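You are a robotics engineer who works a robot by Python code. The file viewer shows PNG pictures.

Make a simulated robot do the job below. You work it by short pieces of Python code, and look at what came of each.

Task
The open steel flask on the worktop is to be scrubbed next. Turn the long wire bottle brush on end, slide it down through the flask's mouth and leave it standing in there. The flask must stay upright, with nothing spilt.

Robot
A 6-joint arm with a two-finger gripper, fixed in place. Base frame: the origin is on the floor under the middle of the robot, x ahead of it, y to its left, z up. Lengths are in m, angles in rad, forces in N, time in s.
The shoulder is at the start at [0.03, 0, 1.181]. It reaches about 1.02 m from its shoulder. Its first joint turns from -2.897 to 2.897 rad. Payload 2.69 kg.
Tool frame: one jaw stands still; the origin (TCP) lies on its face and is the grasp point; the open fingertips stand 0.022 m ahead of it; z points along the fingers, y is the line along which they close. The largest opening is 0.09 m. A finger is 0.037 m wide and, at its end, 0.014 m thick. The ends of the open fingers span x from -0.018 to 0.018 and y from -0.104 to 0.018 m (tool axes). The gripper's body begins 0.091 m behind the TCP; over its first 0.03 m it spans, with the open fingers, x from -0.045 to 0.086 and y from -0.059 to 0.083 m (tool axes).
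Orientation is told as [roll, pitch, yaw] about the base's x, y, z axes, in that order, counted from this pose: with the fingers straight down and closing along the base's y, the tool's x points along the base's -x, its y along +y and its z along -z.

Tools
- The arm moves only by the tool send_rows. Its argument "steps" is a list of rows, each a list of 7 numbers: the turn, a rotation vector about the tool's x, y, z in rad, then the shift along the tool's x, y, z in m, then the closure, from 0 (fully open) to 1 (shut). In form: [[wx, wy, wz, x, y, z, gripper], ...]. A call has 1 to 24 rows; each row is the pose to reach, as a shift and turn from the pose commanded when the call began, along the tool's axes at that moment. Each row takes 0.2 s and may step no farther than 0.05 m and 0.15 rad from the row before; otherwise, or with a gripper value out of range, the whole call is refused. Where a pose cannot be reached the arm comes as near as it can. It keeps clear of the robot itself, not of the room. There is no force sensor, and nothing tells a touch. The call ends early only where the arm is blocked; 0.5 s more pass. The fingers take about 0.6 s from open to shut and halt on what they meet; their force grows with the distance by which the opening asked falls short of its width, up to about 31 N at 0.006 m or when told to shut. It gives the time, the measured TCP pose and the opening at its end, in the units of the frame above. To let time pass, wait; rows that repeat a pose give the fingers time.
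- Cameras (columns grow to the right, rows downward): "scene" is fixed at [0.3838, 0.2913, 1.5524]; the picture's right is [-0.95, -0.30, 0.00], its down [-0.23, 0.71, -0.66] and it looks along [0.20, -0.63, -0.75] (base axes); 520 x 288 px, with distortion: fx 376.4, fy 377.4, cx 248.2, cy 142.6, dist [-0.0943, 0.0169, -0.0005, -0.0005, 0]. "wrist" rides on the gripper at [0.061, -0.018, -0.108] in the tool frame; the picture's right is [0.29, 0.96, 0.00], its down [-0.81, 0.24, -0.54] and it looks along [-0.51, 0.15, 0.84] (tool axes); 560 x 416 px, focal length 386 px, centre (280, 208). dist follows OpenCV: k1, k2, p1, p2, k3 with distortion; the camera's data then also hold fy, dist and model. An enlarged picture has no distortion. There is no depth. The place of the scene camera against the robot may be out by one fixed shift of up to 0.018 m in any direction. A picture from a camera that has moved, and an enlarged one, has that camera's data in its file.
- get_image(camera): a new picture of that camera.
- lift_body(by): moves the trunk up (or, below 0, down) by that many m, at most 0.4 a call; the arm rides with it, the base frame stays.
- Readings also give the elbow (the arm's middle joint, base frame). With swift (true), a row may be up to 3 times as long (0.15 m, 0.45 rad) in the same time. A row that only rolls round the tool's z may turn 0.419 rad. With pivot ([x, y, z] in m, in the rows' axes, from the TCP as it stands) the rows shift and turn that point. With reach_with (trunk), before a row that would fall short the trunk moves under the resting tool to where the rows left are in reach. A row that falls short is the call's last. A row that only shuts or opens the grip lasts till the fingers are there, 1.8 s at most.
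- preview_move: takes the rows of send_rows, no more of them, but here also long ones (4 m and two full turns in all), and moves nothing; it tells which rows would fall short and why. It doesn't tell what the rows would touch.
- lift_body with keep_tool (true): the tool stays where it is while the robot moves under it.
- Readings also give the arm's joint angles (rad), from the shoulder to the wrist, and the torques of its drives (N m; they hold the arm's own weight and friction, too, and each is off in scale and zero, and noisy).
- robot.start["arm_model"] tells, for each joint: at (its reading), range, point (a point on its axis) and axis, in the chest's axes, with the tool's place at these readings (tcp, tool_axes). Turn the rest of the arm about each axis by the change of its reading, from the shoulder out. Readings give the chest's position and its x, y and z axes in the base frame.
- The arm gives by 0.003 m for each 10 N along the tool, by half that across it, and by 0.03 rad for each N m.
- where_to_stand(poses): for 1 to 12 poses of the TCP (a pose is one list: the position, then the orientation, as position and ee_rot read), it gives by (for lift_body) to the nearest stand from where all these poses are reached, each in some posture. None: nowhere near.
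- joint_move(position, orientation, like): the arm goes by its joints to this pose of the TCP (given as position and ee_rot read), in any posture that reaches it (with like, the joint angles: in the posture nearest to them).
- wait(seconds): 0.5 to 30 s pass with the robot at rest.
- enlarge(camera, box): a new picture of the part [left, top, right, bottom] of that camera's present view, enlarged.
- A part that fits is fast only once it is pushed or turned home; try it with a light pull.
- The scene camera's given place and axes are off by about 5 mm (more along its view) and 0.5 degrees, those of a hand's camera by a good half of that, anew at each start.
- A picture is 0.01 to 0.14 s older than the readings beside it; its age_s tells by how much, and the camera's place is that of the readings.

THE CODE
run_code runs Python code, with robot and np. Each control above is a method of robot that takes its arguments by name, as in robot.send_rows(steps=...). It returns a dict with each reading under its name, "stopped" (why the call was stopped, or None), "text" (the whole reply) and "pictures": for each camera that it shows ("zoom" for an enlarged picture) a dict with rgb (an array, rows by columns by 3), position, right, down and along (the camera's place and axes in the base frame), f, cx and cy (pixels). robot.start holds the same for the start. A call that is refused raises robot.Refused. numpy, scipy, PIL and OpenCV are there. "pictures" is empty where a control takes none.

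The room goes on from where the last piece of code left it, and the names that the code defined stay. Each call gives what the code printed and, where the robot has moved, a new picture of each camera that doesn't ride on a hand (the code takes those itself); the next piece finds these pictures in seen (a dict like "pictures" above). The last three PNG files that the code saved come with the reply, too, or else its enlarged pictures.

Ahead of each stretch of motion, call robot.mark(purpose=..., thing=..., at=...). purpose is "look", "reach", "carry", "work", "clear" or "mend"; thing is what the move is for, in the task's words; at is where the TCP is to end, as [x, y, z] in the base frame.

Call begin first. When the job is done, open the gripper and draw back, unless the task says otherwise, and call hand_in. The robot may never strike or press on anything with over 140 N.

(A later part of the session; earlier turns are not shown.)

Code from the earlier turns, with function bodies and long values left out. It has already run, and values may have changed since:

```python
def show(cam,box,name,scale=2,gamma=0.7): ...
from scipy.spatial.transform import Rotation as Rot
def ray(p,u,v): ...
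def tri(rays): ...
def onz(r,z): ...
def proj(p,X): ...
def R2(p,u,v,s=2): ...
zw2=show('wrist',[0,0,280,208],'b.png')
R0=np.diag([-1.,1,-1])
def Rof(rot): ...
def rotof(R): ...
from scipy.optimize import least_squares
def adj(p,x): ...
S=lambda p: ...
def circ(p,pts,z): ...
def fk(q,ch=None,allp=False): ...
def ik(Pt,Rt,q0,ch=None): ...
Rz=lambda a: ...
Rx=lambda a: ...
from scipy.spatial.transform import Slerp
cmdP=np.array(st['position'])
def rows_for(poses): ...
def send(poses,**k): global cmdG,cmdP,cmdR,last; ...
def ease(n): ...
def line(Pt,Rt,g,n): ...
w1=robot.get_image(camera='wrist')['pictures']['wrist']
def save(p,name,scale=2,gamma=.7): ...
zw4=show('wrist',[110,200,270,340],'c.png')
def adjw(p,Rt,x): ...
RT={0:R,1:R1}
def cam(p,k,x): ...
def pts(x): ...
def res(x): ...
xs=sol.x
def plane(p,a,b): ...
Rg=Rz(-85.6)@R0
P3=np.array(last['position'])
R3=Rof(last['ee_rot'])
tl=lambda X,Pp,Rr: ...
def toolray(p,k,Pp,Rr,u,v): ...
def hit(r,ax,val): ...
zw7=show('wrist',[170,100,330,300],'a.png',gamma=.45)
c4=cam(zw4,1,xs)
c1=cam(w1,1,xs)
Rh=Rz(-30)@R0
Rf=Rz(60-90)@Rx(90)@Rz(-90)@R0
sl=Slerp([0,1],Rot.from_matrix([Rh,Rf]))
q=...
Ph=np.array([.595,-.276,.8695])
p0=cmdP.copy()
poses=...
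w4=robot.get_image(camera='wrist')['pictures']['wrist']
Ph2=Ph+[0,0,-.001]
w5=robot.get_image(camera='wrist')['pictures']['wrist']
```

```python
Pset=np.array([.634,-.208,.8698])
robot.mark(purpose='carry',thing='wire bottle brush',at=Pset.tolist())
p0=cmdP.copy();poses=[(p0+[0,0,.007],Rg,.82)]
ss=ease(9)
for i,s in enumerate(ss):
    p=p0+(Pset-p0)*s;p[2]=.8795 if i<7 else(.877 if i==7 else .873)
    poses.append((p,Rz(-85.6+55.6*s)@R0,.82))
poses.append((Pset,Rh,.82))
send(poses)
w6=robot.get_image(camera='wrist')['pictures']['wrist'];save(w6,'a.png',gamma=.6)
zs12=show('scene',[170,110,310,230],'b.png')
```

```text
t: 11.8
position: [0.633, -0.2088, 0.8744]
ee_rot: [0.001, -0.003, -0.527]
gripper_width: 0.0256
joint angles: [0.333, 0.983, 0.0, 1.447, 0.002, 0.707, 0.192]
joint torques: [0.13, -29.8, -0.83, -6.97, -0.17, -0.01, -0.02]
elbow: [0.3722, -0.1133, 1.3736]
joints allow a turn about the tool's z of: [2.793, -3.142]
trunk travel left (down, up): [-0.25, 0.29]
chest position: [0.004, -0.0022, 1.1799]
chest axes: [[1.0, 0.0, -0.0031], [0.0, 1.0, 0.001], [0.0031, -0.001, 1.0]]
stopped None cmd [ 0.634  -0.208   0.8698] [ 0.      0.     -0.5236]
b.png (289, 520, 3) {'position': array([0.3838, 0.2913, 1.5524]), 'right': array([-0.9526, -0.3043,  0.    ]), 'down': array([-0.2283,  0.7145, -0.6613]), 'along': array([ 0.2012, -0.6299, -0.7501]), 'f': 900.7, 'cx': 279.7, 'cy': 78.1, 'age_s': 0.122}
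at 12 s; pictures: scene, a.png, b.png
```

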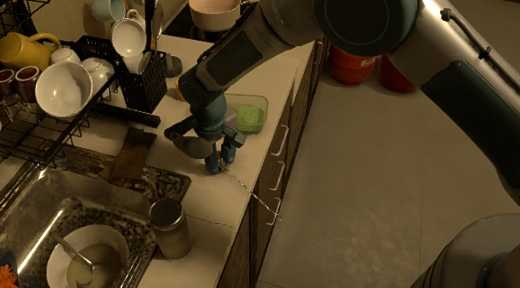

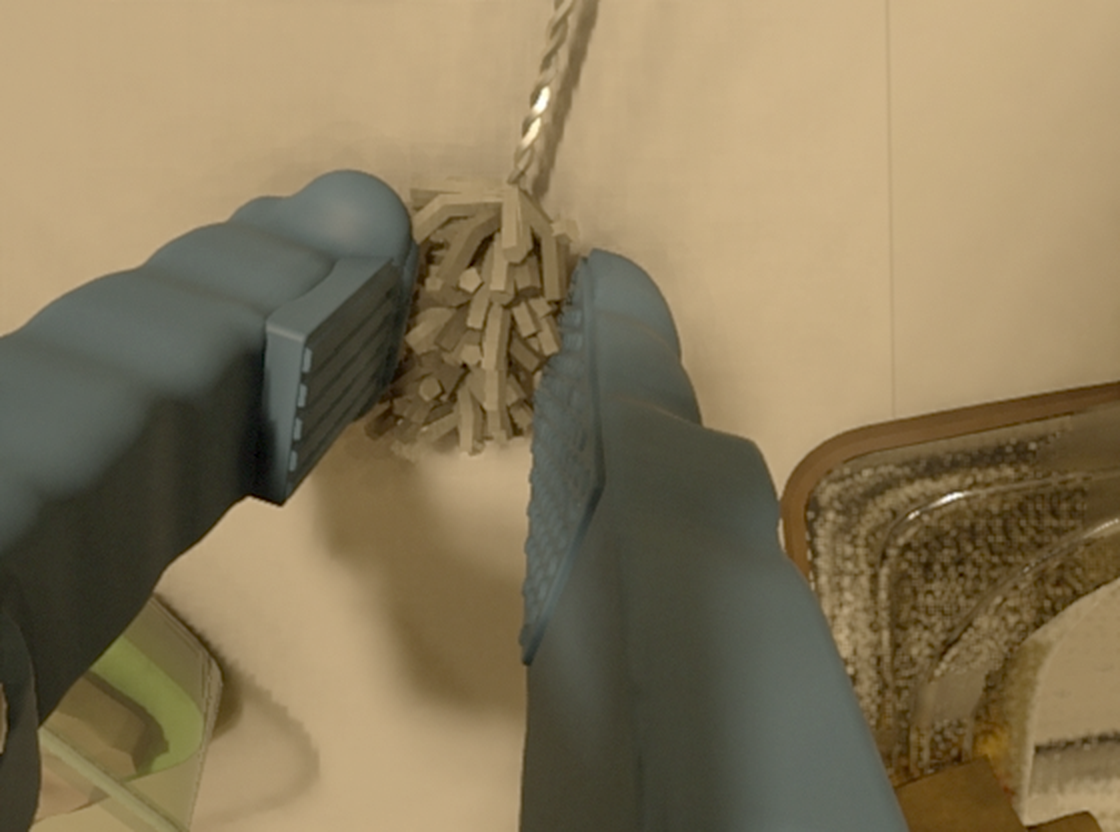

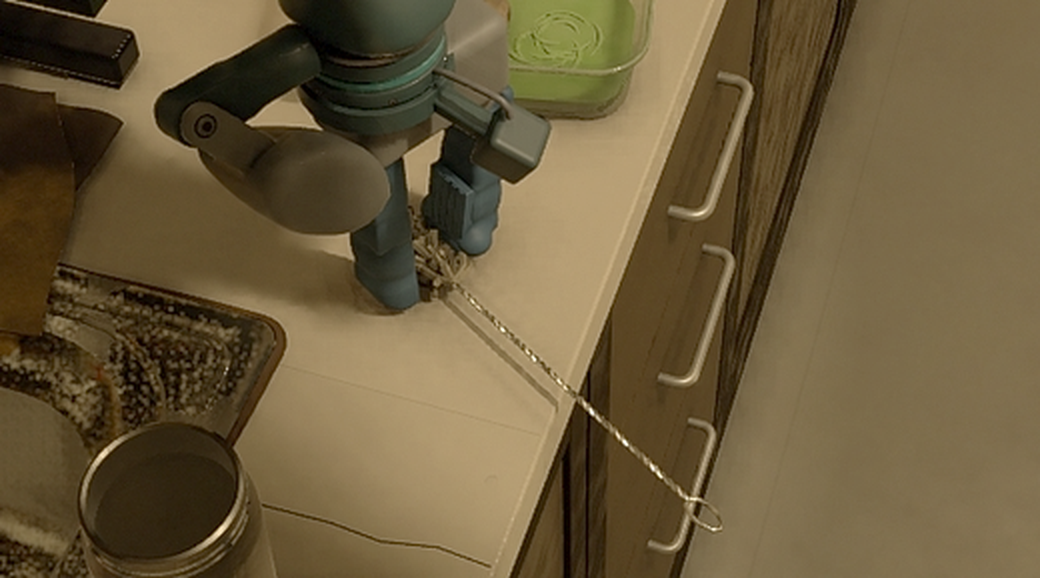

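```python
tx,ty=Rh[:,0],Rh[:,1]
p0=cmdP.copy()
Pw=p0+.149*tx-.007*ty;Pw[2]=.892
robot.mark(purpose='clear',thing='wire bottle brush',at=(p0+.004*ty+[0,0,.03]).tolist())
send([(p0,Rh,.56),(p0+.004*ty+[0,0,.001],Rh,.56),(p0+.004*ty+[0,0,.012],Rh,.56),(p0+.004*ty+.004*tx+[0,0,.032],Rh,.56)])
w7=robot.get_image(camera='wrist')['pictures']['wrist'];save(w7,'a.png',gamma=.6)
zs13=show('scene',[170,110,310,230],'b.png')
```

```text
t: 13.3
position: [0.6337, -0.2037, 0.9038]
ee_rot: [0.001, -0.001, -0.527]
gripper_width: 0.0396
joint angles: [0.326, 0.929, 0.0, 1.464, 0.003, 0.745, 0.197]
joint torques: [-0.06, -32.97, -0.18, -8.03, -0.14, 0.11, -0.07]
elbow: [0.3586, -0.1131, 1.395]
joints allow a turn about the tool's z of: [2.793, -3.142]
trunk travel left (down, up): [-0.25, 0.29]
chest position: [0.004, -0.002, 1.181]
chest axes: [[1.0, 0.0, -0.0038], [0.0, 1.0, 0.0012], [0.0038, -0.0012, 1.0]]
stopped None cmd [ 0.6325 -0.2025  0.9018] [ 0.      0.     -0.5236]
b.png (289, 520, 3) {'position': array([0.3838, 0.2913, 1.5524]), 'right': array([-0.9526, -0.3043,  0.    ]), 'down': array([-0.2283,  0.7145, -0.6613]), 'along': array([ 0.2012, -0.6299, -0.7501]), 'f': 900.7, 'cx': 279.7, 'cy': 78.1, 'age_s': 0.136}
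at 13 s; pictures: scene, a.png, b.png
```

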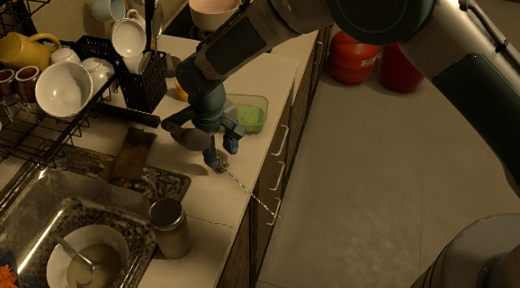

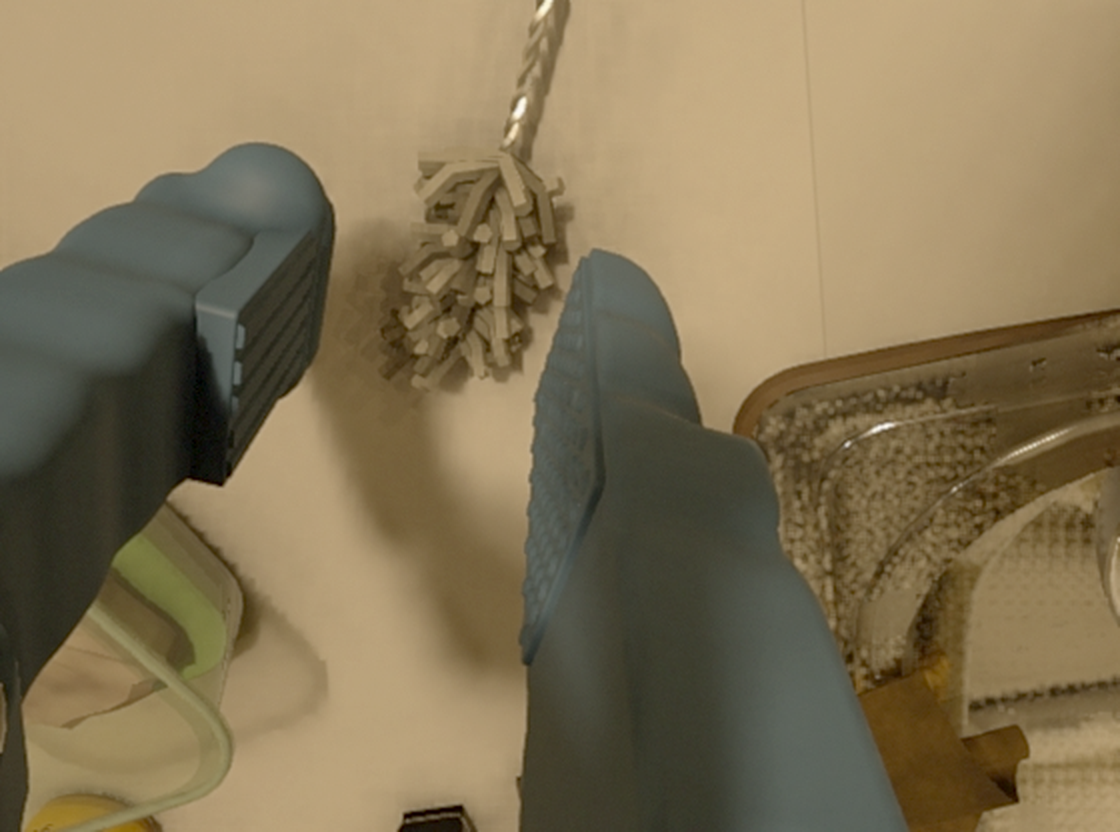

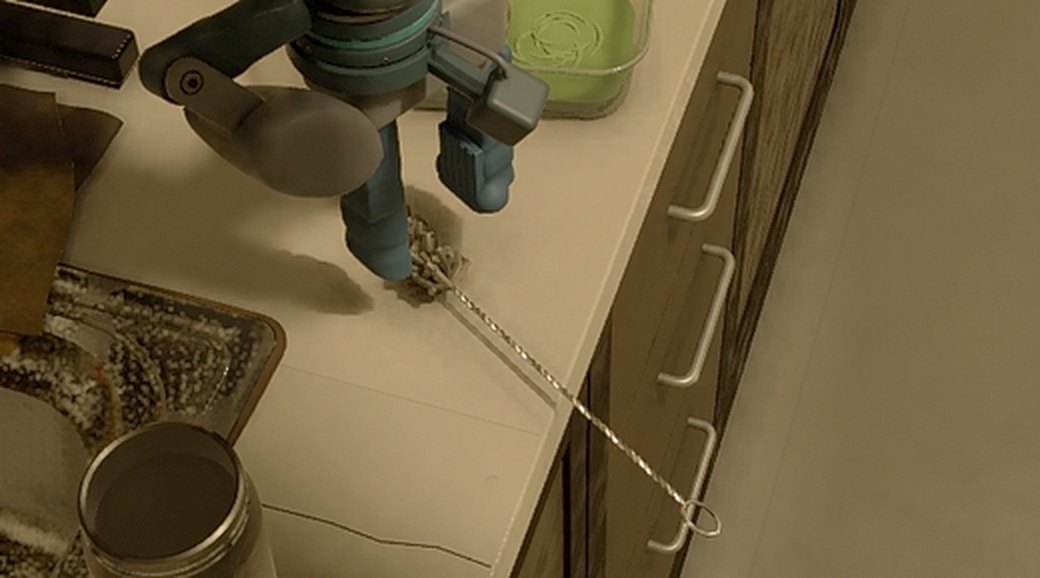

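```python
a=onz(R2(S(zs13),455,290),.859);b=onz(R2(S(zs13),684,503),.858)
print(a,b,np.degrees(np.arctan2(*(b-a)[[1,0]])))
P7=np.array(last['position']);RT[7]=Rof(last['ee_rot'])
print('neck wrist',onz(R2(cam(w7,7,xs),506,152),.859),onz(R2(cam(w7,7,xs),548,0),.859))
u=(b-a)/np.linalg.norm(b-a)
Pw=b-.036*u+.006*ty;Pw[2]=.886;print(Pw)
robot.mark(purpose='reach',thing='wire bottle brush',at=[Pw[0],Pw[1],.856])
p0=cmdP.copy();poses=[]
for s,zz in zip(ease(6),(.904,.905,.903,.898,.891,.886)):
    p=p0+(Pw-p0)*s;p[2]=zz;poses.append((p,Rh,.56+.1*s))
send(poses)
w8=robot.get_image(camera='wrist')['pictures']['wrist'];save(w8,'a.png',gamma=.6)
zs14=show('scene',[210,140,310,235],'b.png')
```

```text
[ 0.6029 -0.2071  0.859 ] [ 0.4655 -0.1269  0.858 ] 149.7169550064599
neck wrist [ 0.6056 -0.2081  0.859 ] [ 0.5828 -0.1943  0.859 ]
[ 0.4996 -0.1399  0.886 ]
t: 15.4
position: [0.4983, -0.1399, 0.8872]
ee_rot: [0.006, -0.004, -0.529]
gripper_width: 0.0304
joint angles: [0.291, 0.733, 0.0, 2.005, 0.01, 0.396, 0.225]
joint torques: [-0.44, -26.82, -0.53, -5.12, -0.2, 0.1, -0.07]
elbow: [0.3203, -0.0866, 1.4532]
joints allow a turn about the tool's z of: [2.793, -3.142]
trunk travel left (down, up): [-0.25, 0.29]
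chest position: [0.0037, -0.0008, 1.1814]
chest axes: [[1.0, 0.0, -0.0031], [0.0, 1.0, 0.0008], [0.0031, -0.0008, 1.0]]
stopped None cmd [ 0.4996 -0.1399  0.886 ] [ 0.      0.     -0.5236]
b.png (289, 520, 3) {'position': array([0.3838, 0.2913, 1.5524]), 'right': array([-0.9526, -0.3043,  0.    ]), 'down': array([-0.2283,  0.7145, -0.6613]), 'along': array([ 0.2012, -0.6299, -0.7501]), 'f': 1136.9, 'cx': 224.0, 'cy': 7.8, 'age_s': 0.132}
at 15 s; pictures: scene, a.png, b.png
```

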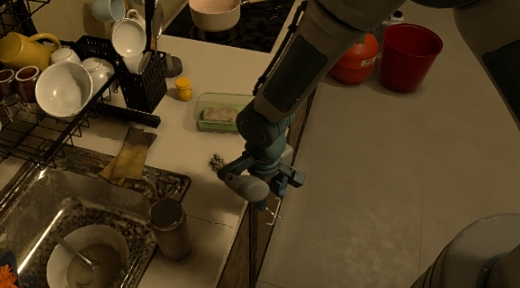

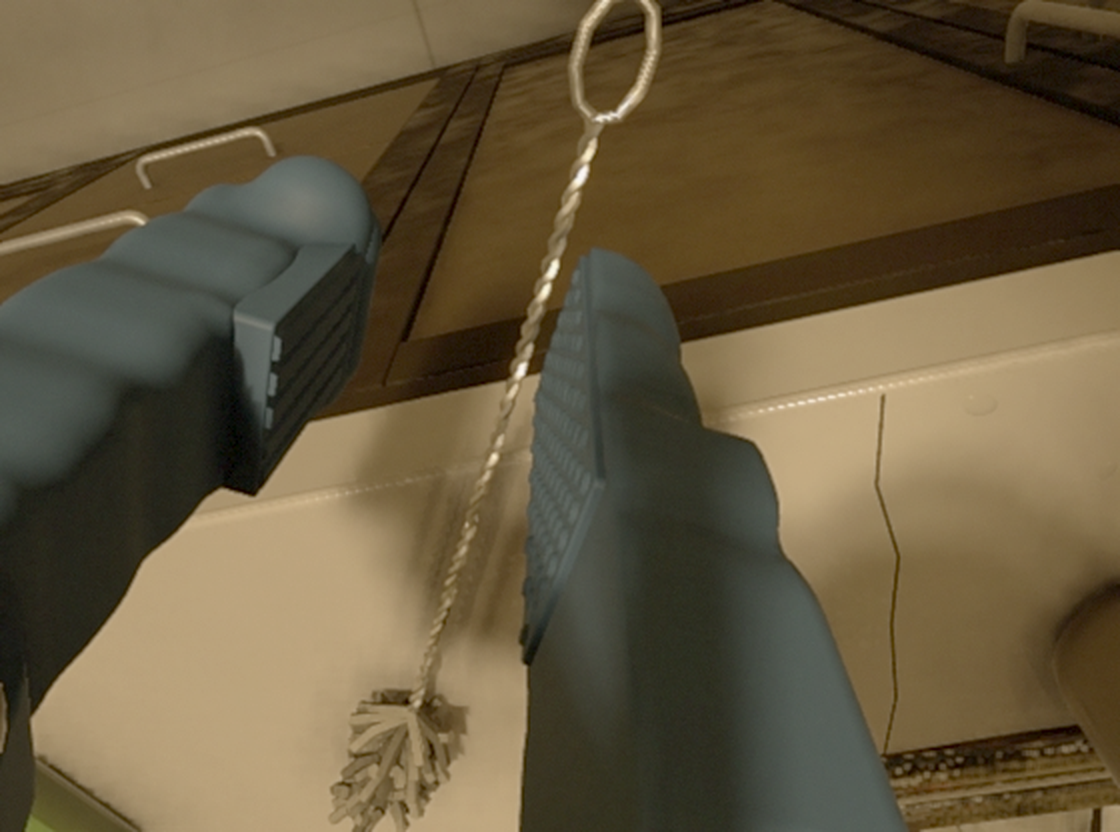

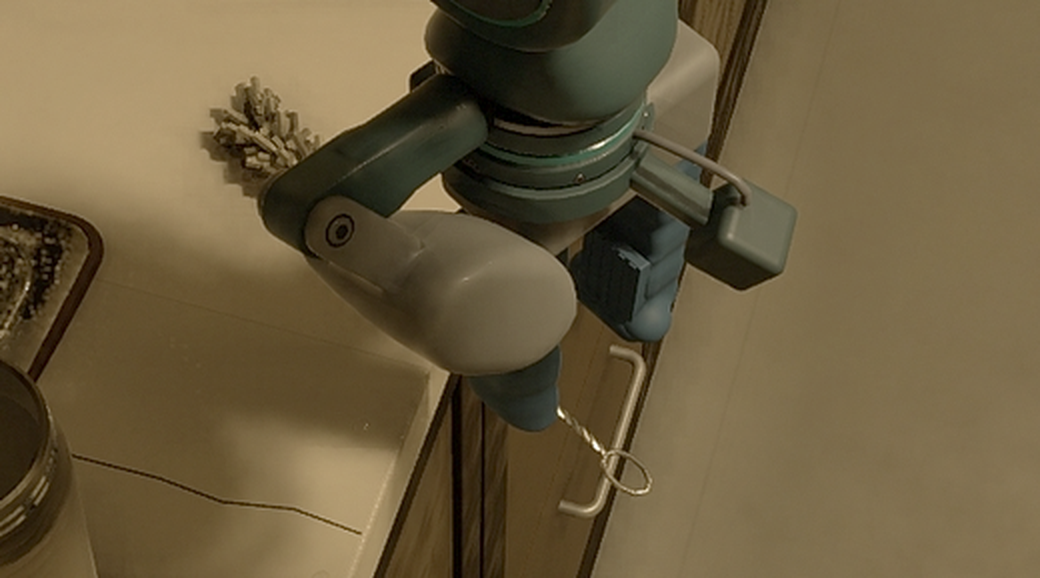

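```python
P8=np.array(last['position']);R8=Rof(last['ee_rot']);RT[8]=R8
c8=cam(w8,8,xs)
X,e=tri([R2(c8,598,121),R2(S(zs14),603,455)]);print('ring base',X,tl(X,P8,R8),e)
X,e=tri([R2(c8,417,705),R2(cam(w7,7,xs),506,152)]);print('neck',X,tl(X,P8,R8),e)
X,e=tri([R2(c8,417,705),R2(S(zs13),455,290)]);print('neck',X,tl(X,P8,R8),e)
for uv in((598,121),(548,280),(500,430),(417,705)):
    X=onz(R2(c8,*uv),.8595);print(tl(X,P8,R8))
print('edge',[onz(R2(c8,*uv),.848) for uv in((200,516),(480,462),(883,388))])
print('crack',tri([R2(c8,878,484),R2(S(zs14),295,509)]),tri([R2(c8,898,555),R2(S(zs14),224,502)]))
```

```text
ring base [ 0.4658 -0.1255  0.8586] [ 0.0354 -0.0042  0.0284] [0.00023581599328625474, 0.0002358159932861277]
neck [ 0.6071 -0.208   0.8538] [-0.1281 -0.0041  0.0339] [0.0008410878246642767, 0.0008410878246641684]
neck [ 0.6027 -0.2059  0.8585] [-0.1233 -0.0045  0.0292] [0.0012858869026473134, 0.0012858869026473774]
[ 0.0358 -0.0044  0.0275]
[ 0.0067 -0.0044  0.0276]
[-0.0279 -0.0046  0.0278]
[-0.1203 -0.0038  0.0282]
edge [array([ 0.5344, -0.238 ,  0.848 ]), array([ 0.5349, -0.1676,  0.848 ]), array([ 0.5365, -0.0767,  0.848 ])]
crack (array([ 0.564 , -0.0782,  0.8475]), [0.0003700292688643519, 0.00037002926886431906]) (array([ 0.5889, -0.0735,  0.847 ]), [0.0003682070295898027, 0.0003682070295897136])
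at 15 s; pictures: none, as the robot has not moved
```

```python
zp=show('scene',[255,175,290,205],'a.png',gamma=.45)
zq=show('wrist',[90,60,230,260],'b.png',gamma=.55)
```

```text
a.png (289, 520, 3) {'position': array([0.3838, 0.2913, 1.5524]), 'right': array([-0.9526, -0.3043,  0.    ]), 'down': array([-0.2283,  0.7145, -0.6613]), 'along': array([ 0.2012, -0.6299, -0.7501]), 'f': 3605.3, 'cx': 26.5, 'cy': -309.8, 'age_s': 0.132}
b.png (416, 560, 3) {'position': array([ 0.4355, -0.1253,  0.9946]), 'right': array([0.2318, 0.9727, 0.0032]), 'down': array([ 0.8188, -0.1969,  0.5392]), 'along': array([ 0.5251, -0.1223, -0.8422]), 'f': 803.5, 'cx': 529.6, 'cy': 307.8, 'age_s': 0.103}
at 15 s; pictures: a.png, b.png
```

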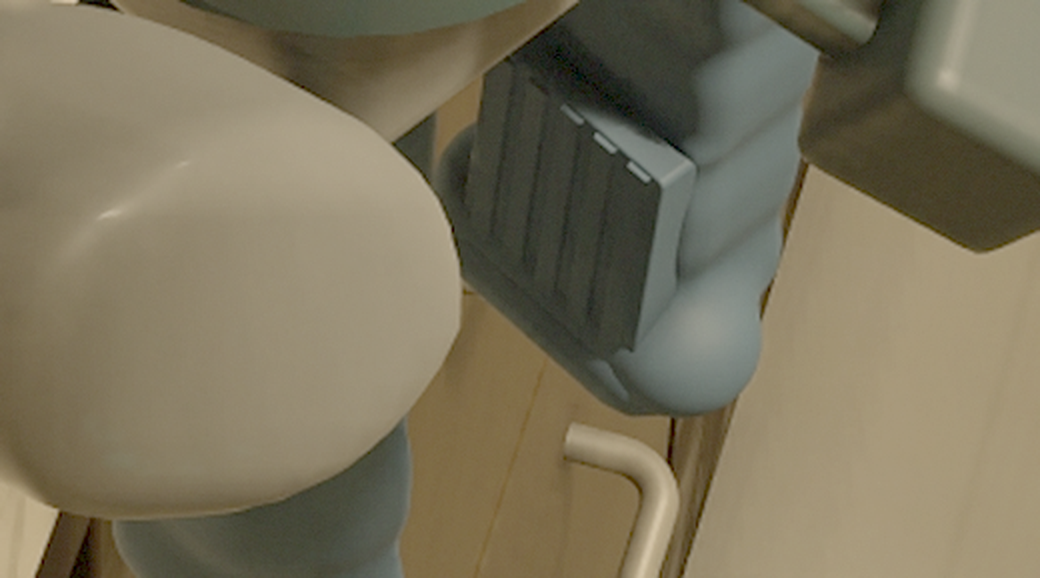

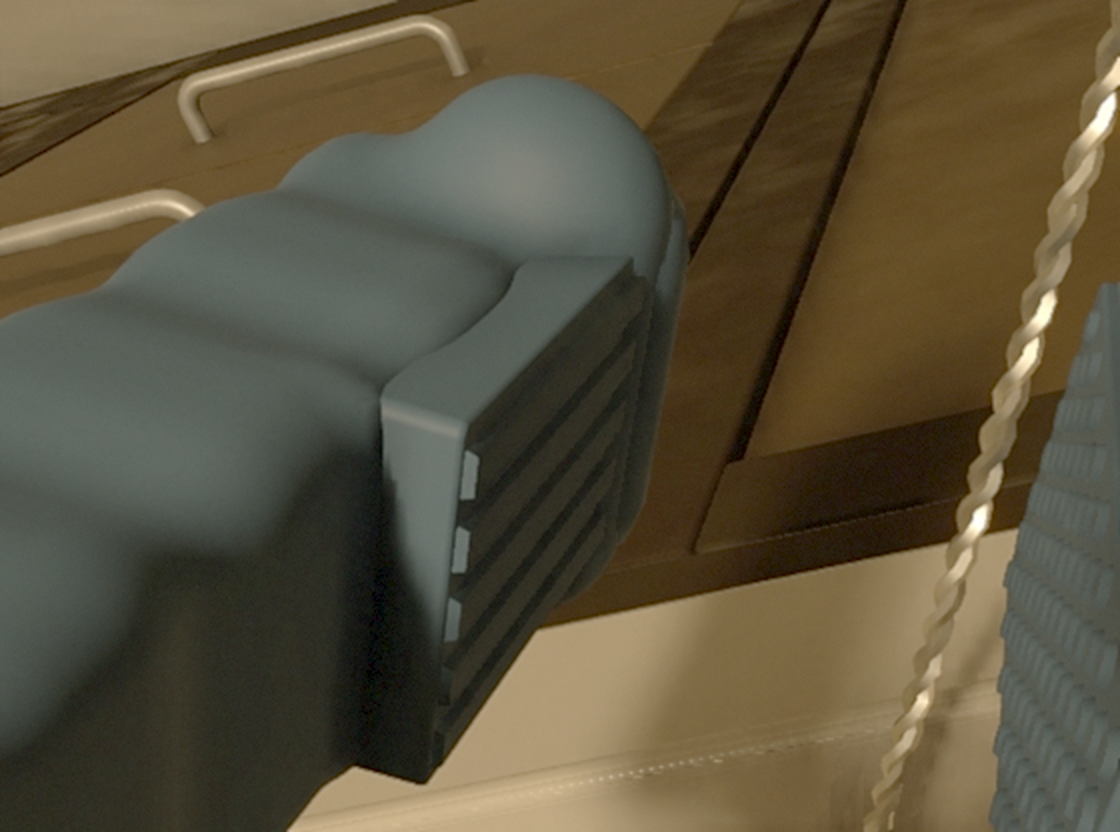

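```python
cq=cam(zq,8,xs);cp=S(zp)
L={}
for n,a,b in(('rear near',(463,432),(664,186)),('front near',(633,260),(634,350)),('ball',(545,190),(695,350)),('tip near',(680,205),(630,412))):
    X,e=tri([R2(cq,*a),R2(cp,*b)]);L[n]=tl(X,P8,R8);print(n,L[n],e)
# shut picture (zw7): same points on their x planes
Sx={}
for n,uv in(('rear near',(415,432)),('ball',(605,185)),('front near',(672,268))):
    Sx[n]=hit(toolray(zw7,3,P3,R3,*uv),0,L[n][0]);print('shut',n,Sx[n])
```

```text
rear near [ 0.0159 -0.037  -0.0311] [0.000371213166375554, 0.00037121316637568586]
front near [ 0.0163 -0.0343 -0.0036] [2.012398911734195e-05, 2.0123989117342783e-05]
ball [ 0.0186 -0.0413 -0.0001] [0.0005931630136161898, 0.0005931630136161042]
tip near [ 0.0173 -0.0333  0.0062] [0.0001634318965863972, 0.0001634318965863847]
shut rear near [ 0.0159 -0.0205 -0.0393]
shut ball [ 0.0186 -0.0128 -0.01  ]
shut front near [ 0.0163 -0.0076 -0.0145]
at 15 s; pictures: none, as the robot has not moved
```

```python
Pw2=cmdP.copy();Pw2[2]=.856
robot.mark(purpose='reach',thing='wire bottle brush',at=Pw2.tolist())
p0=cmdP.copy()
Pw3=Pw2-.0015*ty
send([(p0+[0,0,-.009],Rh,.7),(p0+[0,0,-.022],Rh,.75),(Pw2,Rh,.8),(Pw3,Rh,.85),(Pw3,Rh,1.)])
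w9=robot.get_image(camera='wrist')['pictures']['wrist'];save(w9,'a.png',gamma=.6)
zs15=show('scene',[200,140,310,235],'b.png')
zq2=show('wrist',[220,60,340,260],'c.png',gamma=.55)
```

```text
t: 17.3
position: [0.4997, -0.1424, 0.8578]
ee_rot: [0.002, 0.002, -0.528]
gripper_width: 0.0001
joint angles: [0.293, 0.801, 0.0, 1.983, 0.005, 0.356, 0.229]
joint torques: [0.17, -27.96, -0.63, -4.59, -0.29, 0.07, -0.01]
elbow: [0.3332, -0.0947, 1.4328]
joints allow a turn about the tool's z of: [2.793, -3.142]
trunk travel left (down, up): [-0.25, 0.29]
chest position: [0.0038, -0.0008, 1.1814]
chest axes: [[1.0, 0.0, -0.0032], [0.0, 1.0, 0.0008], [0.0032, -0.0008, 1.0]]
stopped None cmd [ 0.4989 -0.1412  0.856 ] [ 0.      0.     -0.5236]
b.png (289, 520, 3) {'position': array([0.3838, 0.2913, 1.5524]), 'right': array([-0.9526, -0.3043,  0.    ]), 'down': array([-0.2283,  0.7145, -0.6613]), 'along': array([ 0.2012, -0.6299, -0.7501]), 'f': 1136.9, 'cx': 239.1, 'cy': 7.8, 'age_s': 0.128}
c.png (416, 560, 3) {'position': array([ 0.4374, -0.1277,  0.9663]), 'right': array([0.2322, 0.9727, 0.0017]), 'down': array([ 0.8218, -0.1971,  0.5346]), 'along': array([ 0.5203, -0.1227, -0.8451]), 'f': 803.5, 'cx': 280.0, 'cy': 307.8, 'age_s': 0.133}
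at 17 s; pictures: scene, a.png, b.png, c.png
```

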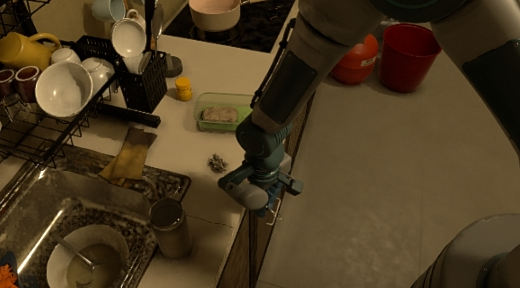

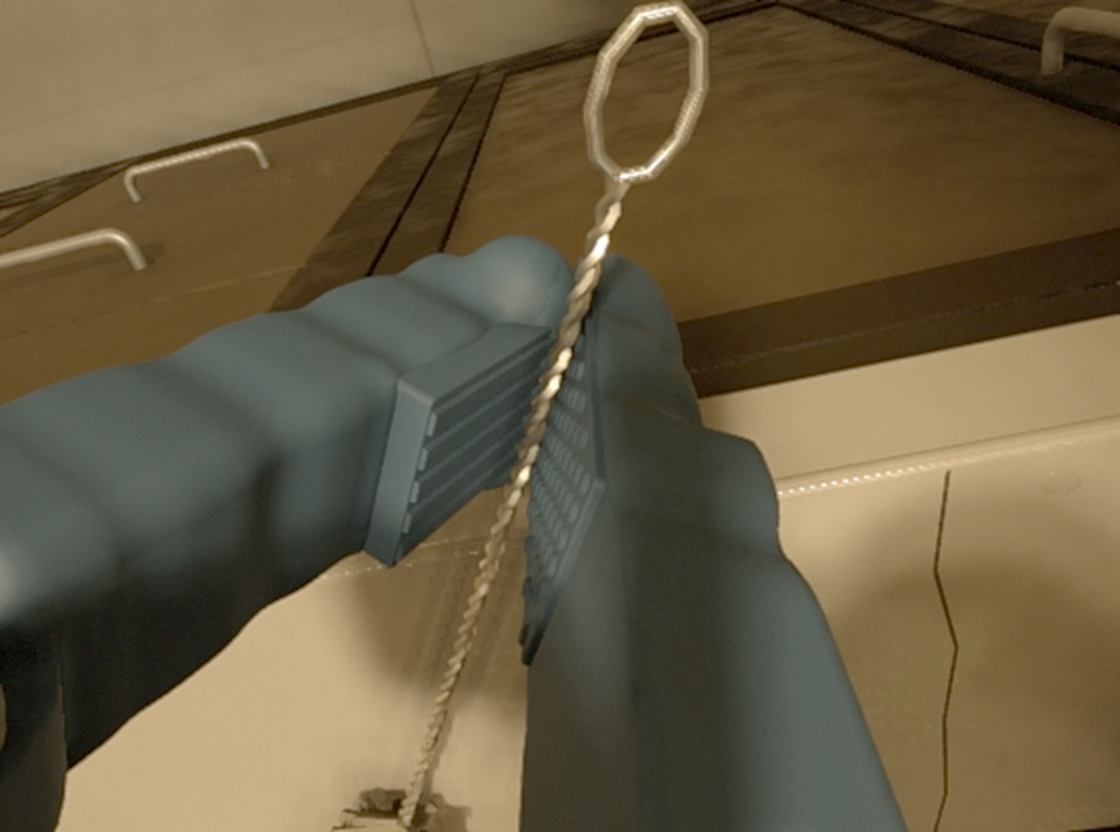

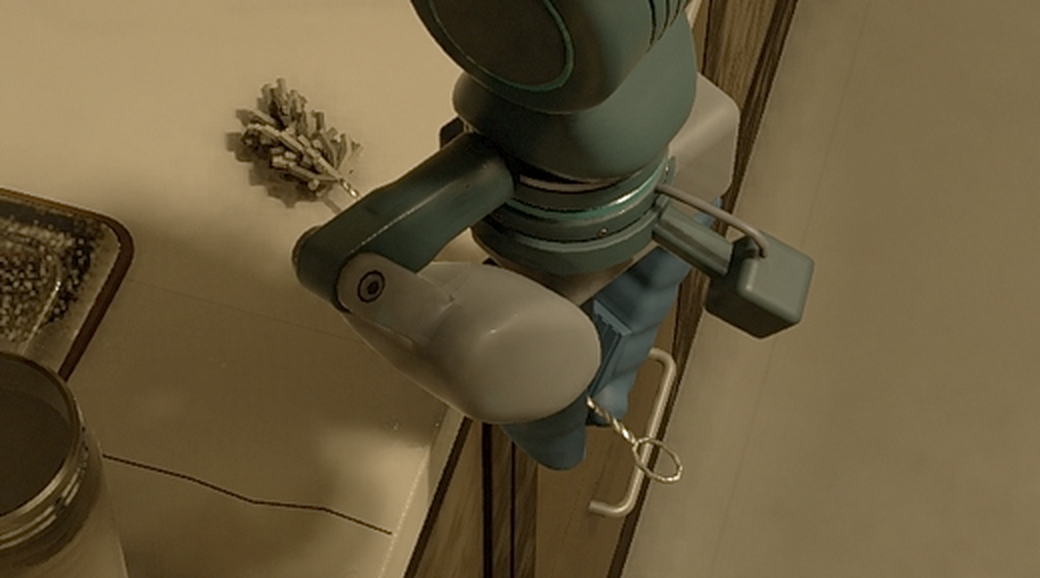

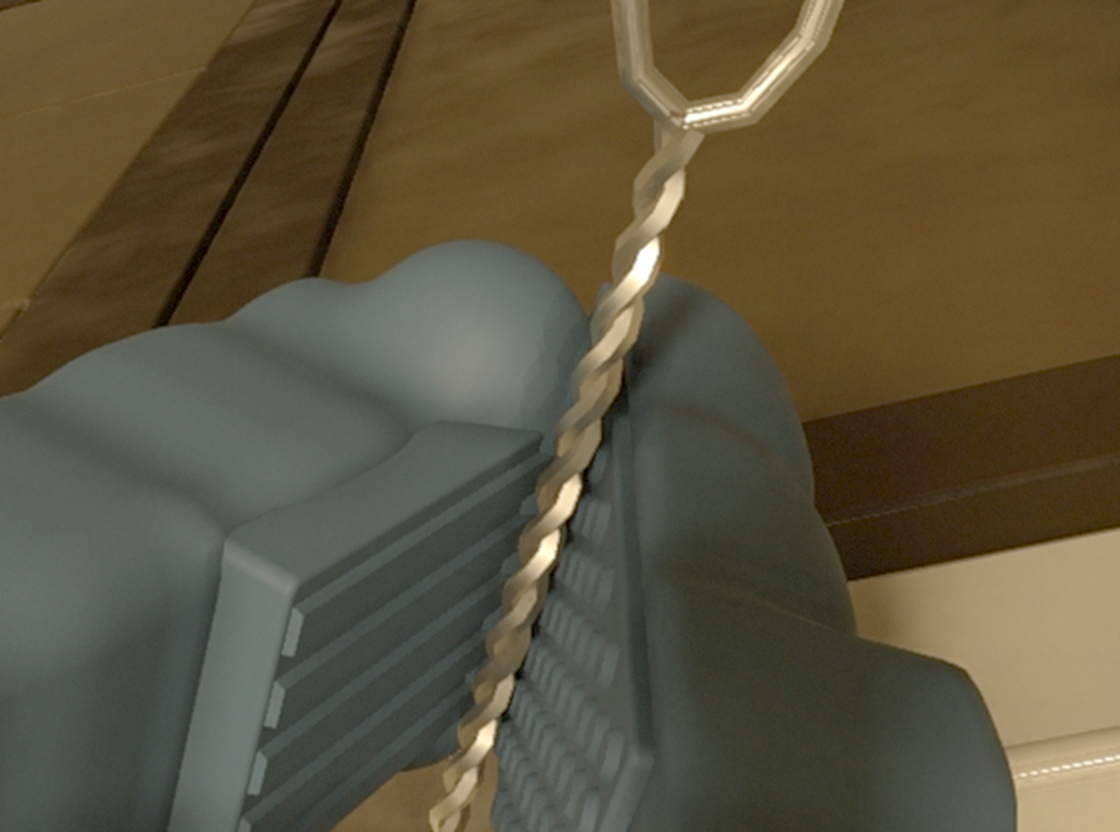

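```python
P9=np.array(last['position']);R9=Rof(last['ee_rot']);RT[9]=R9
c9=cam(w9,9,xs)
zr=show('scene',[258,200,292,228],'a.png',gamma=.6)
X,e=tri([R2(c9,621,178),R2(S(zs15),637,441)]);print('ring base',X,tl(X,P9,R9),e)
X,e=tri([R2(c9,662,10),R2(S(zs15),680,478)]);print('ring end',X,tl(X,P9,R9),e)
X,e=tri([R2(c9,406,823),R2(S(zs15),341,181)]);print('neck',X,tl(X,P9,R9),e)
X,e=tri([R2(c8,634,-3),R2(S(zs14),648,491)]);print('ring end before',X,e)
for uv in((621,178),(560,355),(500,530),(406,823)):
    print([hit(toolray(w9,9,P9,R9,*uv),2,zz) for zz in(0,-.008)])
```

```text
a.png (289, 520, 3) {'position': array([0.3838, 0.2913, 1.5524]), 'right': array([-0.9526, -0.3043,  0.    ]), 'down': array([-0.2283,  0.7145, -0.6613]), 'along': array([ 0.2012, -0.6299, -0.7501]), 'f': 3835.7, 'cx': -15.1, 'cy': -585.3, 'age_s': 0.128}
ring base [ 0.4657 -0.1264  0.8673] [ 0.0374 -0.0033 -0.0095] [0.0005272586363326814, 0.0005272586363328539]
ring end [ 0.4485 -0.1183  0.8646] [ 0.0564 -0.005  -0.0067] [0.0009169598317605301, 0.000916959831760557]
neck [ 0.6046 -0.2056  0.8614] [-0.1224 -0.0017 -0.0039] [0.000572873088063818, 0.0005728730880637283]
ring end before [ 0.4482 -0.1164  0.8589] [0.0008597195103767023, 0.0008597195103768791]
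[array([ 0.0346, -0.0017,  0.    ]), array([ 0.0365, -0.0029, -0.008 ])]
[array([ 0.0061, -0.0019,  0.    ]), array([ 0.0102, -0.0031, -0.008 ])]
[array([-0.031, -0.002, -0.   ]), array([-0.0241, -0.0032, -0.008 ])]
[array([-0.1285, -0.0008,  0.    ]), array([-0.1143, -0.0021, -0.008 ])]
at 17 s; pictures: a.png
```

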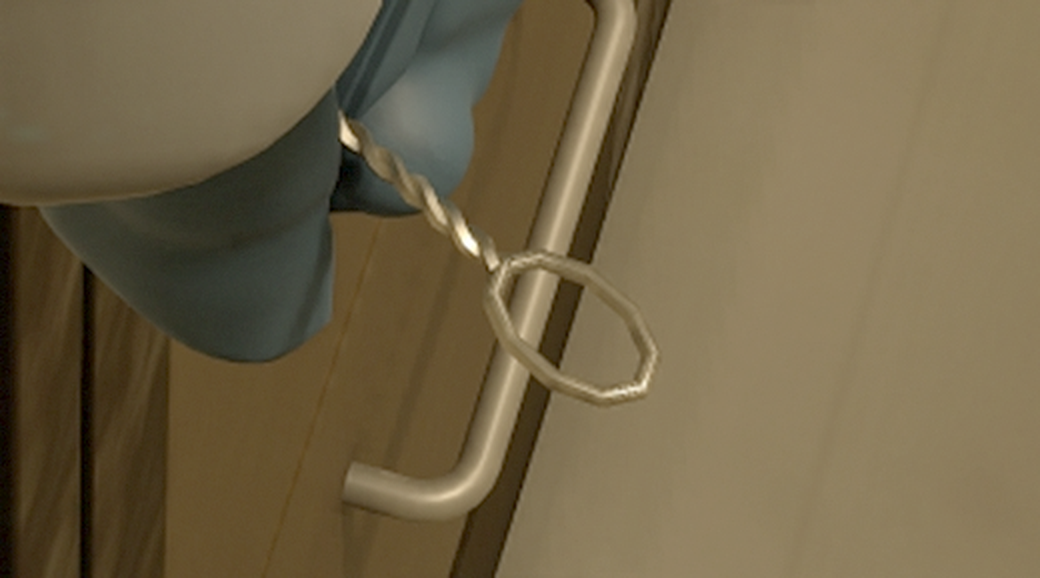

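```python
p0=cmdP.copy()
robot.mark(purpose='carry',thing='wire bottle brush',at=(p0+[0,0,.02]).tolist())
send([(p0+[0,0,.005],Rh,1.),(p0+[0,0,.014],Rh,1.),(p0+[0,0,.02],Rh,1.)])
w10=robot.get_image(camera='wrist')['pictures']['wrist'];save(w10,'a.png',gamma=.6)
zs16=show('scene',[200,140,310,235],'b.png')
```

```text
t: 18.4
position: [0.4993, -0.1409, 0.8786]
ee_rot: [0.0, 0.002, -0.528]
gripper_width: 0.0001
joint angles: [0.293, 0.754, 0.0, 1.995, 0.003, 0.393, 0.23]
joint torques: [-0.43, -27.43, -0.21, -4.98, -0.27, 0.14, -0.04]
elbow: [0.3246, -0.088, 1.4494]
joints allow a turn about the tool's z of: [2.793, -3.142]
trunk travel left (down, up): [-0.25, 0.29]
chest position: [0.0037, -0.0008, 1.1814]
chest axes: [[1.0, 0.0, -0.0031], [0.0, 1.0, 0.0008], [0.0031, -0.0008, 1.0]]
stopped None cmd [ 0.4989 -0.1412  0.876 ] [ 0.      0.     -0.5236]
b.png (289, 520, 3) {'position': array([0.3838, 0.2913, 1.5524]), 'right': array([-0.9526, -0.3043,  0.    ]), 'down': array([-0.2283,  0.7145, -0.6613]), 'along': array([ 0.2012, -0.6299, -0.7501]), 'f': 1136.9, 'cx': 239.1, 'cy': 7.8, 'age_s': 0.11}
at 18 s; pictures: scene, a.png, b.png
```

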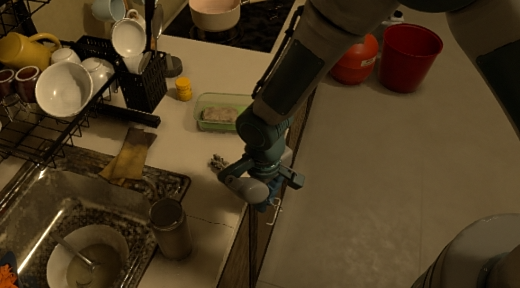

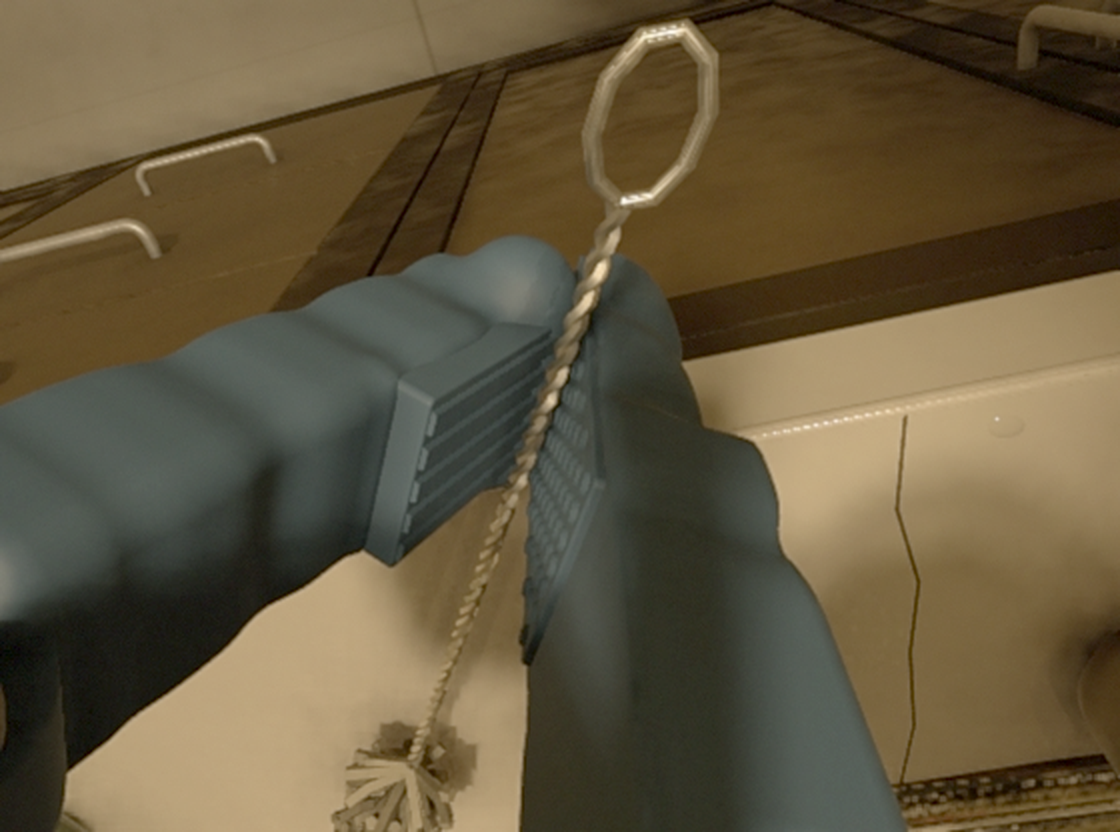

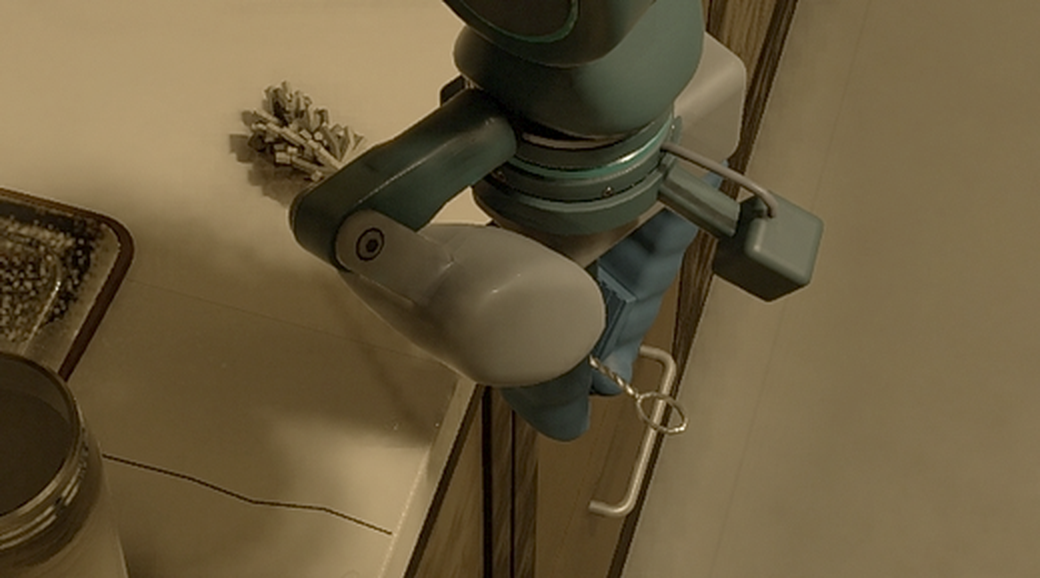

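```python
Ry=lambda a:Rot.from_euler('y',a,degrees=True).as_matrix()
q0=np.array(last['joint angles']);ch=np.array(last['chest position'])
print(fk(q0,ch)[0],last['position'])
Rp=Rh@Ry(-45);print('tool z',Rp[:,2],'x',Rp[:,0])
Pp=np.array([.4965,-.1385,.860])
q=q0
for a in range(0,46,5):
    q,e=ik(Pp,Rh@Ry(-a),q,ch);print(a,q,round(e,4))
for roll in(0,-5,-10,-15,5,10):
    Rr=Rot.from_rotvec(np.radians(roll)*tx).as_matrix()@Rp
    qe,e=ik(Pp,Rr,np.array([.2,.8,0,2.2,0,-.5,.2]),ch);print('roll',roll,qe,round(e,4))
```

```text
[ 0.4969 -0.1403  0.8819] [0.4993, -0.1409, 0.8786]
tool z [ 0.6124 -0.3536 -0.7071] x [-0.6124  0.3536 -0.7071]
0 [0.2892 0.8016 0.     1.9875 0.0001 0.3523 0.2342] 0.0
5 [ 0.2789  0.7822  0.      2.0514 -0.0948  0.2242  0.3362] 0.0
10 [ 0.2677  0.7691  0.      2.1119 -0.4476  0.1015  0.6977] 0.0
15 [ 0.2555  0.7631  0.      2.1685 -2.1277  0.0808  2.3884] 0.0
20 [ 0.2425  0.7646  0.      2.221  -2.6532  0.2036  2.9266] 0.0
25 [ 0.2288  0.7742  0.      2.2685 -2.7677  0.3428  3.056 ] 0.0
30 [ 0.2144  0.7923  0.      2.3105 -2.8103  0.4867  3.1163] 0.0
35 [ 0.1993  0.8189  0.      2.3464 -2.8278  0.6333  3.1543] 0.0
40 [ 0.1838  0.8538  0.      2.3754 -2.8326  0.7812  3.183 ] 0.0
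45 [ 0.1681  0.8966  0.      2.397  -2.8294  0.929   3.2073] 0.0
roll 0 [ 0.1683  0.8965  0.      2.3971  0.3118 -0.9292  0.0659] 0.0
roll -5 [ 0.2115  0.8992  0.      2.4088  0.1956 -0.9521  0.1686] 0.0
roll -10 [ 0.2555  0.9059  0.      2.4171  0.0828 -0.9813  0.2653] 0.0
roll -15 [ 0.2999  0.9165  0.      2.4219 -0.0256 -1.0158  0.3555] 0.0
roll 5 [ 0.1265  0.8978  0.      2.3823  0.4301 -0.9137 -0.0418] 0.0
roll 10 [ 0.0865  0.903   0.      2.3645  0.5486 -0.9061 -0.1529] 0.0
at 18 s; pictures: none, as the robot has not moved
```

```python
hd=-tx.copy()   # ring -> head direction
def ikw(Pt,pitch,q5,q0,h=hd,ch=ch):
    ht=np.array([-np.cos(np.radians(pitch)),0,np.sin(np.radians(pitch))])
    def f(x):
        q=np.array([x[0],x[1],0,x[2],q5,x[3],x[4]]);p,r=fk(q,ch)
        return np.r_[p-Pt,.3*(r@ht-h)]
    s=least_squares(f,np.array(q0)[[0,1,3,5,6]]);x=s.x
    q=np.array([x[0],x[1],0,x[2],q5,x[3],x[4]]);return q,fk(q,ch)[1],np.abs(s.fun).max()
p0=cmdP.copy()
pl=p0.copy();pl[2]=.8515
Pp=pl+.004*tx+.003*ty;Pp[2]=.858
poses=[(p0+[0,0,-.008],Rh,1.),(p0+[0,0,-.019],Rh,1.),(pl,Rh,1.),(pl+.002*ty,Rh,.8)]
q=q0
for a,q5 in zip((3,9,16,23,30,37,42,45),(0,0,0,.02,.07,.13,.17,.2)):
    s=min(1,a/16);p=pl+.002*ty+(Pp-pl-.002*ty)*s
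    q,r,e=ikw(p,a,q5,q);print(a,q,round(e,5),'tool y',r[:,1]);poses.append((p,r,.8))
Rp=poses[-1][1]
rows=rows_for(poses)
print(robot.preview_move(steps=[[float(a) for a in r] for r in rows])['text'])
print([round(Rot.from_matrix(a[1].T@b[1]).magnitude(),3) for a,b in zip(poses,poses[1:])])
```

```text
3 [0.2883 0.8083 0.     2.0152 0.     0.2642 0.2355] 0.0 tool y [0.5    0.866  0.0125]
9 [0.2868 0.7826 0.     2.0992 0.     0.098  0.2397] 0.0 tool y [0.4996 0.8654 0.0381]
16 [ 0.2851  0.766   0.      2.1901  0.     -0.1022  0.2482] 0.0 tool y [0.4988 0.8639 0.0696]
23 [ 0.2821  0.7742  0.      2.2643  0.02   -0.3095  0.241 ] 0.0 tool y [0.4976 0.8619 0.0976]
30 [ 0.2681  0.799   0.      2.3255  0.07   -0.5169  0.2144] 0.0 tool y [0.497  0.8608 0.1094]
37 [ 0.243   0.84    0.      2.3721  0.13   -0.7231  0.1892] 0.0 tool y [0.4972 0.8612 0.1052]
42 [ 0.2216  0.8788  0.      2.3962  0.17   -0.8698  0.1798] 0.0 tool y [0.4976 0.8619 0.098 ]
45 [ 0.2054  0.9053  0.      2.4063  0.2    -0.9555  0.1712] 0.0 tool y [0.4981 0.8627 0.0876]
every row is in reach
[0.0, 0.0, 0.0, 0.054, 0.108, 0.126, 0.125, 0.123, 0.122, 0.088, 0.053]
at 18 s; pictures: scene
```

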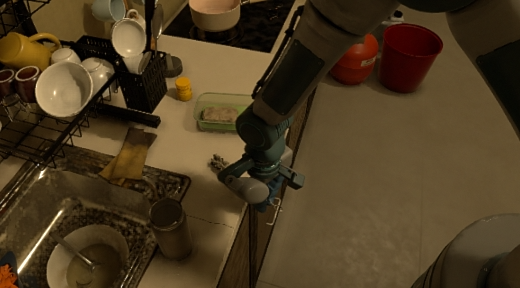

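```python
poses=[(p+(.002*ty if i>=3 else 0),r,g) for i,(p,r,g) in enumerate(poses)]
robot.mark(purpose='mend',thing='wire bottle brush',at=poses[-1][0].tolist())
send(poses)
w11=robot.get_image(camera='wrist')['pictures']['wrist'];save(w11,'a.png',gamma=.6)
zs17=show('scene',[200,140,310,235],'b.png')
```

```text
t: 21.1
position: [0.4981, -0.1339, 0.8594]
ee_rot: [0.127, -0.783, -0.617]
gripper_width: 0.0178
joint angles: [0.199, 0.894, 0.0, 2.416, 0.206, -0.958, 0.176]
joint torques: [-0.53, -25.07, -0.34, -0.18, -0.19, -1.01, -0.11]
elbow: [0.3637, -0.0677, 1.4033]
joints allow a turn about the tool's z of: [2.793, -3.142]
trunk travel left (down, up): [-0.25, 0.29]
chest position: [0.0037, -0.0004, 1.1814]
chest axes: [[1.0, 0.0, -0.0031], [0.0, 1.0, 0.0005], [0.0031, -0.0005, 1.0]]
stopped None cmd [ 0.4979 -0.1348  0.858 ] [ 0.1237 -0.7816 -0.6109]
b.png (289, 520, 3) {'position': array([0.3838, 0.2913, 1.5524]), 'right': array([-0.9526, -0.3043,  0.    ]), 'down': array([-0.2283,  0.7145, -0.6613]), 'along': array([ 0.2012, -0.6299, -0.7501]), 'f': 1136.9, 'cx': 239.1, 'cy': 7.8, 'age_s': 0.105}
at 21 s; pictures: scene, a.png, b.png
```

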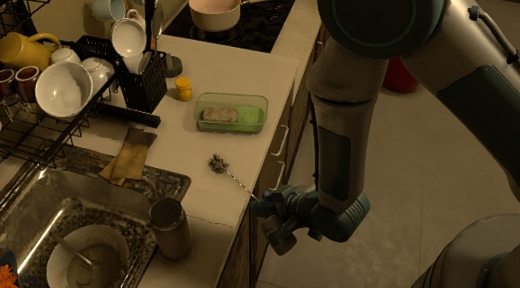

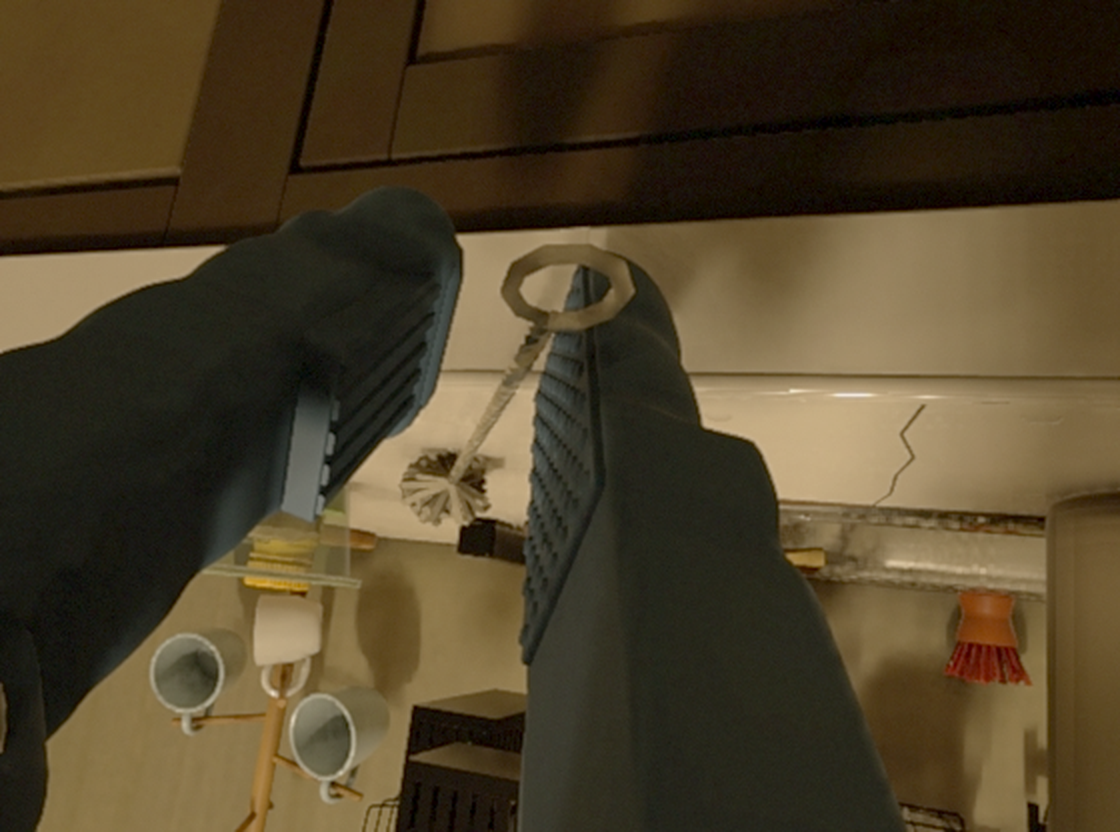

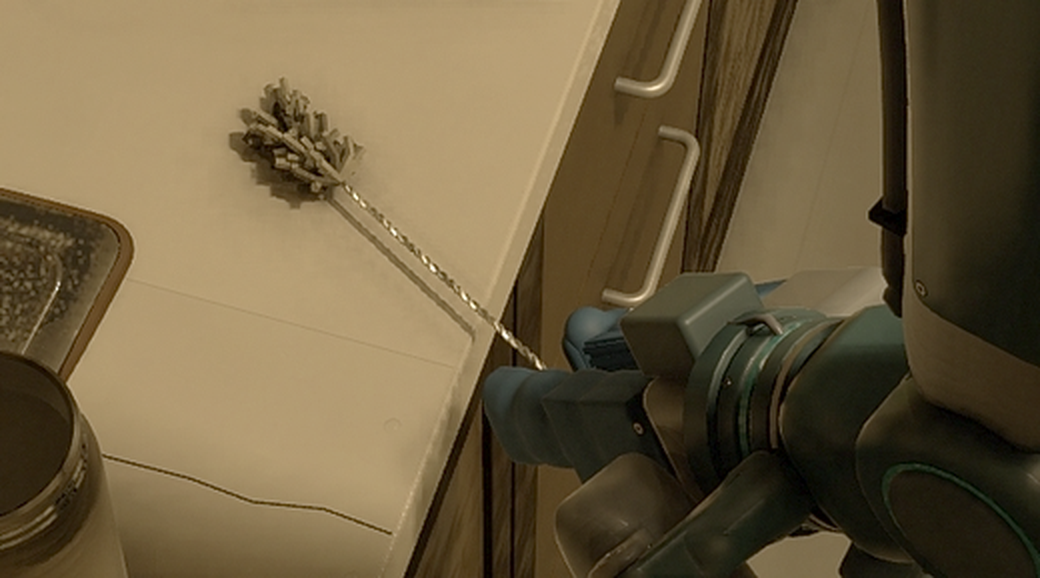

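```python
P11=np.array(last['position']);R11=Rof(last['ee_rot']);RT[11]=R11
c11=cam(w11,11,xs)
o2,n2=plane(S(zs17),(346,186),(543,366))
N,e=tri([R2(c11,455,478),R2(S(zs17),344,184)]);print('neck',N,tl(N,P11,R11),e)
o,d=R2(c11,553,322)
B=min([o+d*t for t in np.linspace(.05,.15,201)],key=lambda X:abs(np.linalg.norm(X-N)-.160));print('ring base',B,tl(B,P11,R11),(B-o2)@n2)
Nt,Bt=tl(N,P11,R11),tl(B,P11,R11);dv=(Nt-Bt)/np.linalg.norm(Nt-Bt);print(dv)
for zz in(-.004,0,.003,.006):print(zz,Bt+dv*(zz-Bt[2])/dv[2])
```

```text
neck [ 0.6027 -0.2049  0.8623] [-0.0917 -0.0084  0.0867] [0.0002470173190992272, 0.0002470173190991187]
ring base [ 0.464  -0.1252  0.8632] [ 0.0206 -0.0093 -0.0272] -0.0007997180851056501
[-0.702   0.0052  0.7122]
-0.004 [-0.0023 -0.0091 -0.004 ]
0 [-0.0062 -0.0091  0.    ]
0.003 [-0.0092 -0.0091  0.003 ]
0.006 [-0.0121 -0.009   0.006 ]
at 21 s; pictures: none, as the robot has not moved
```

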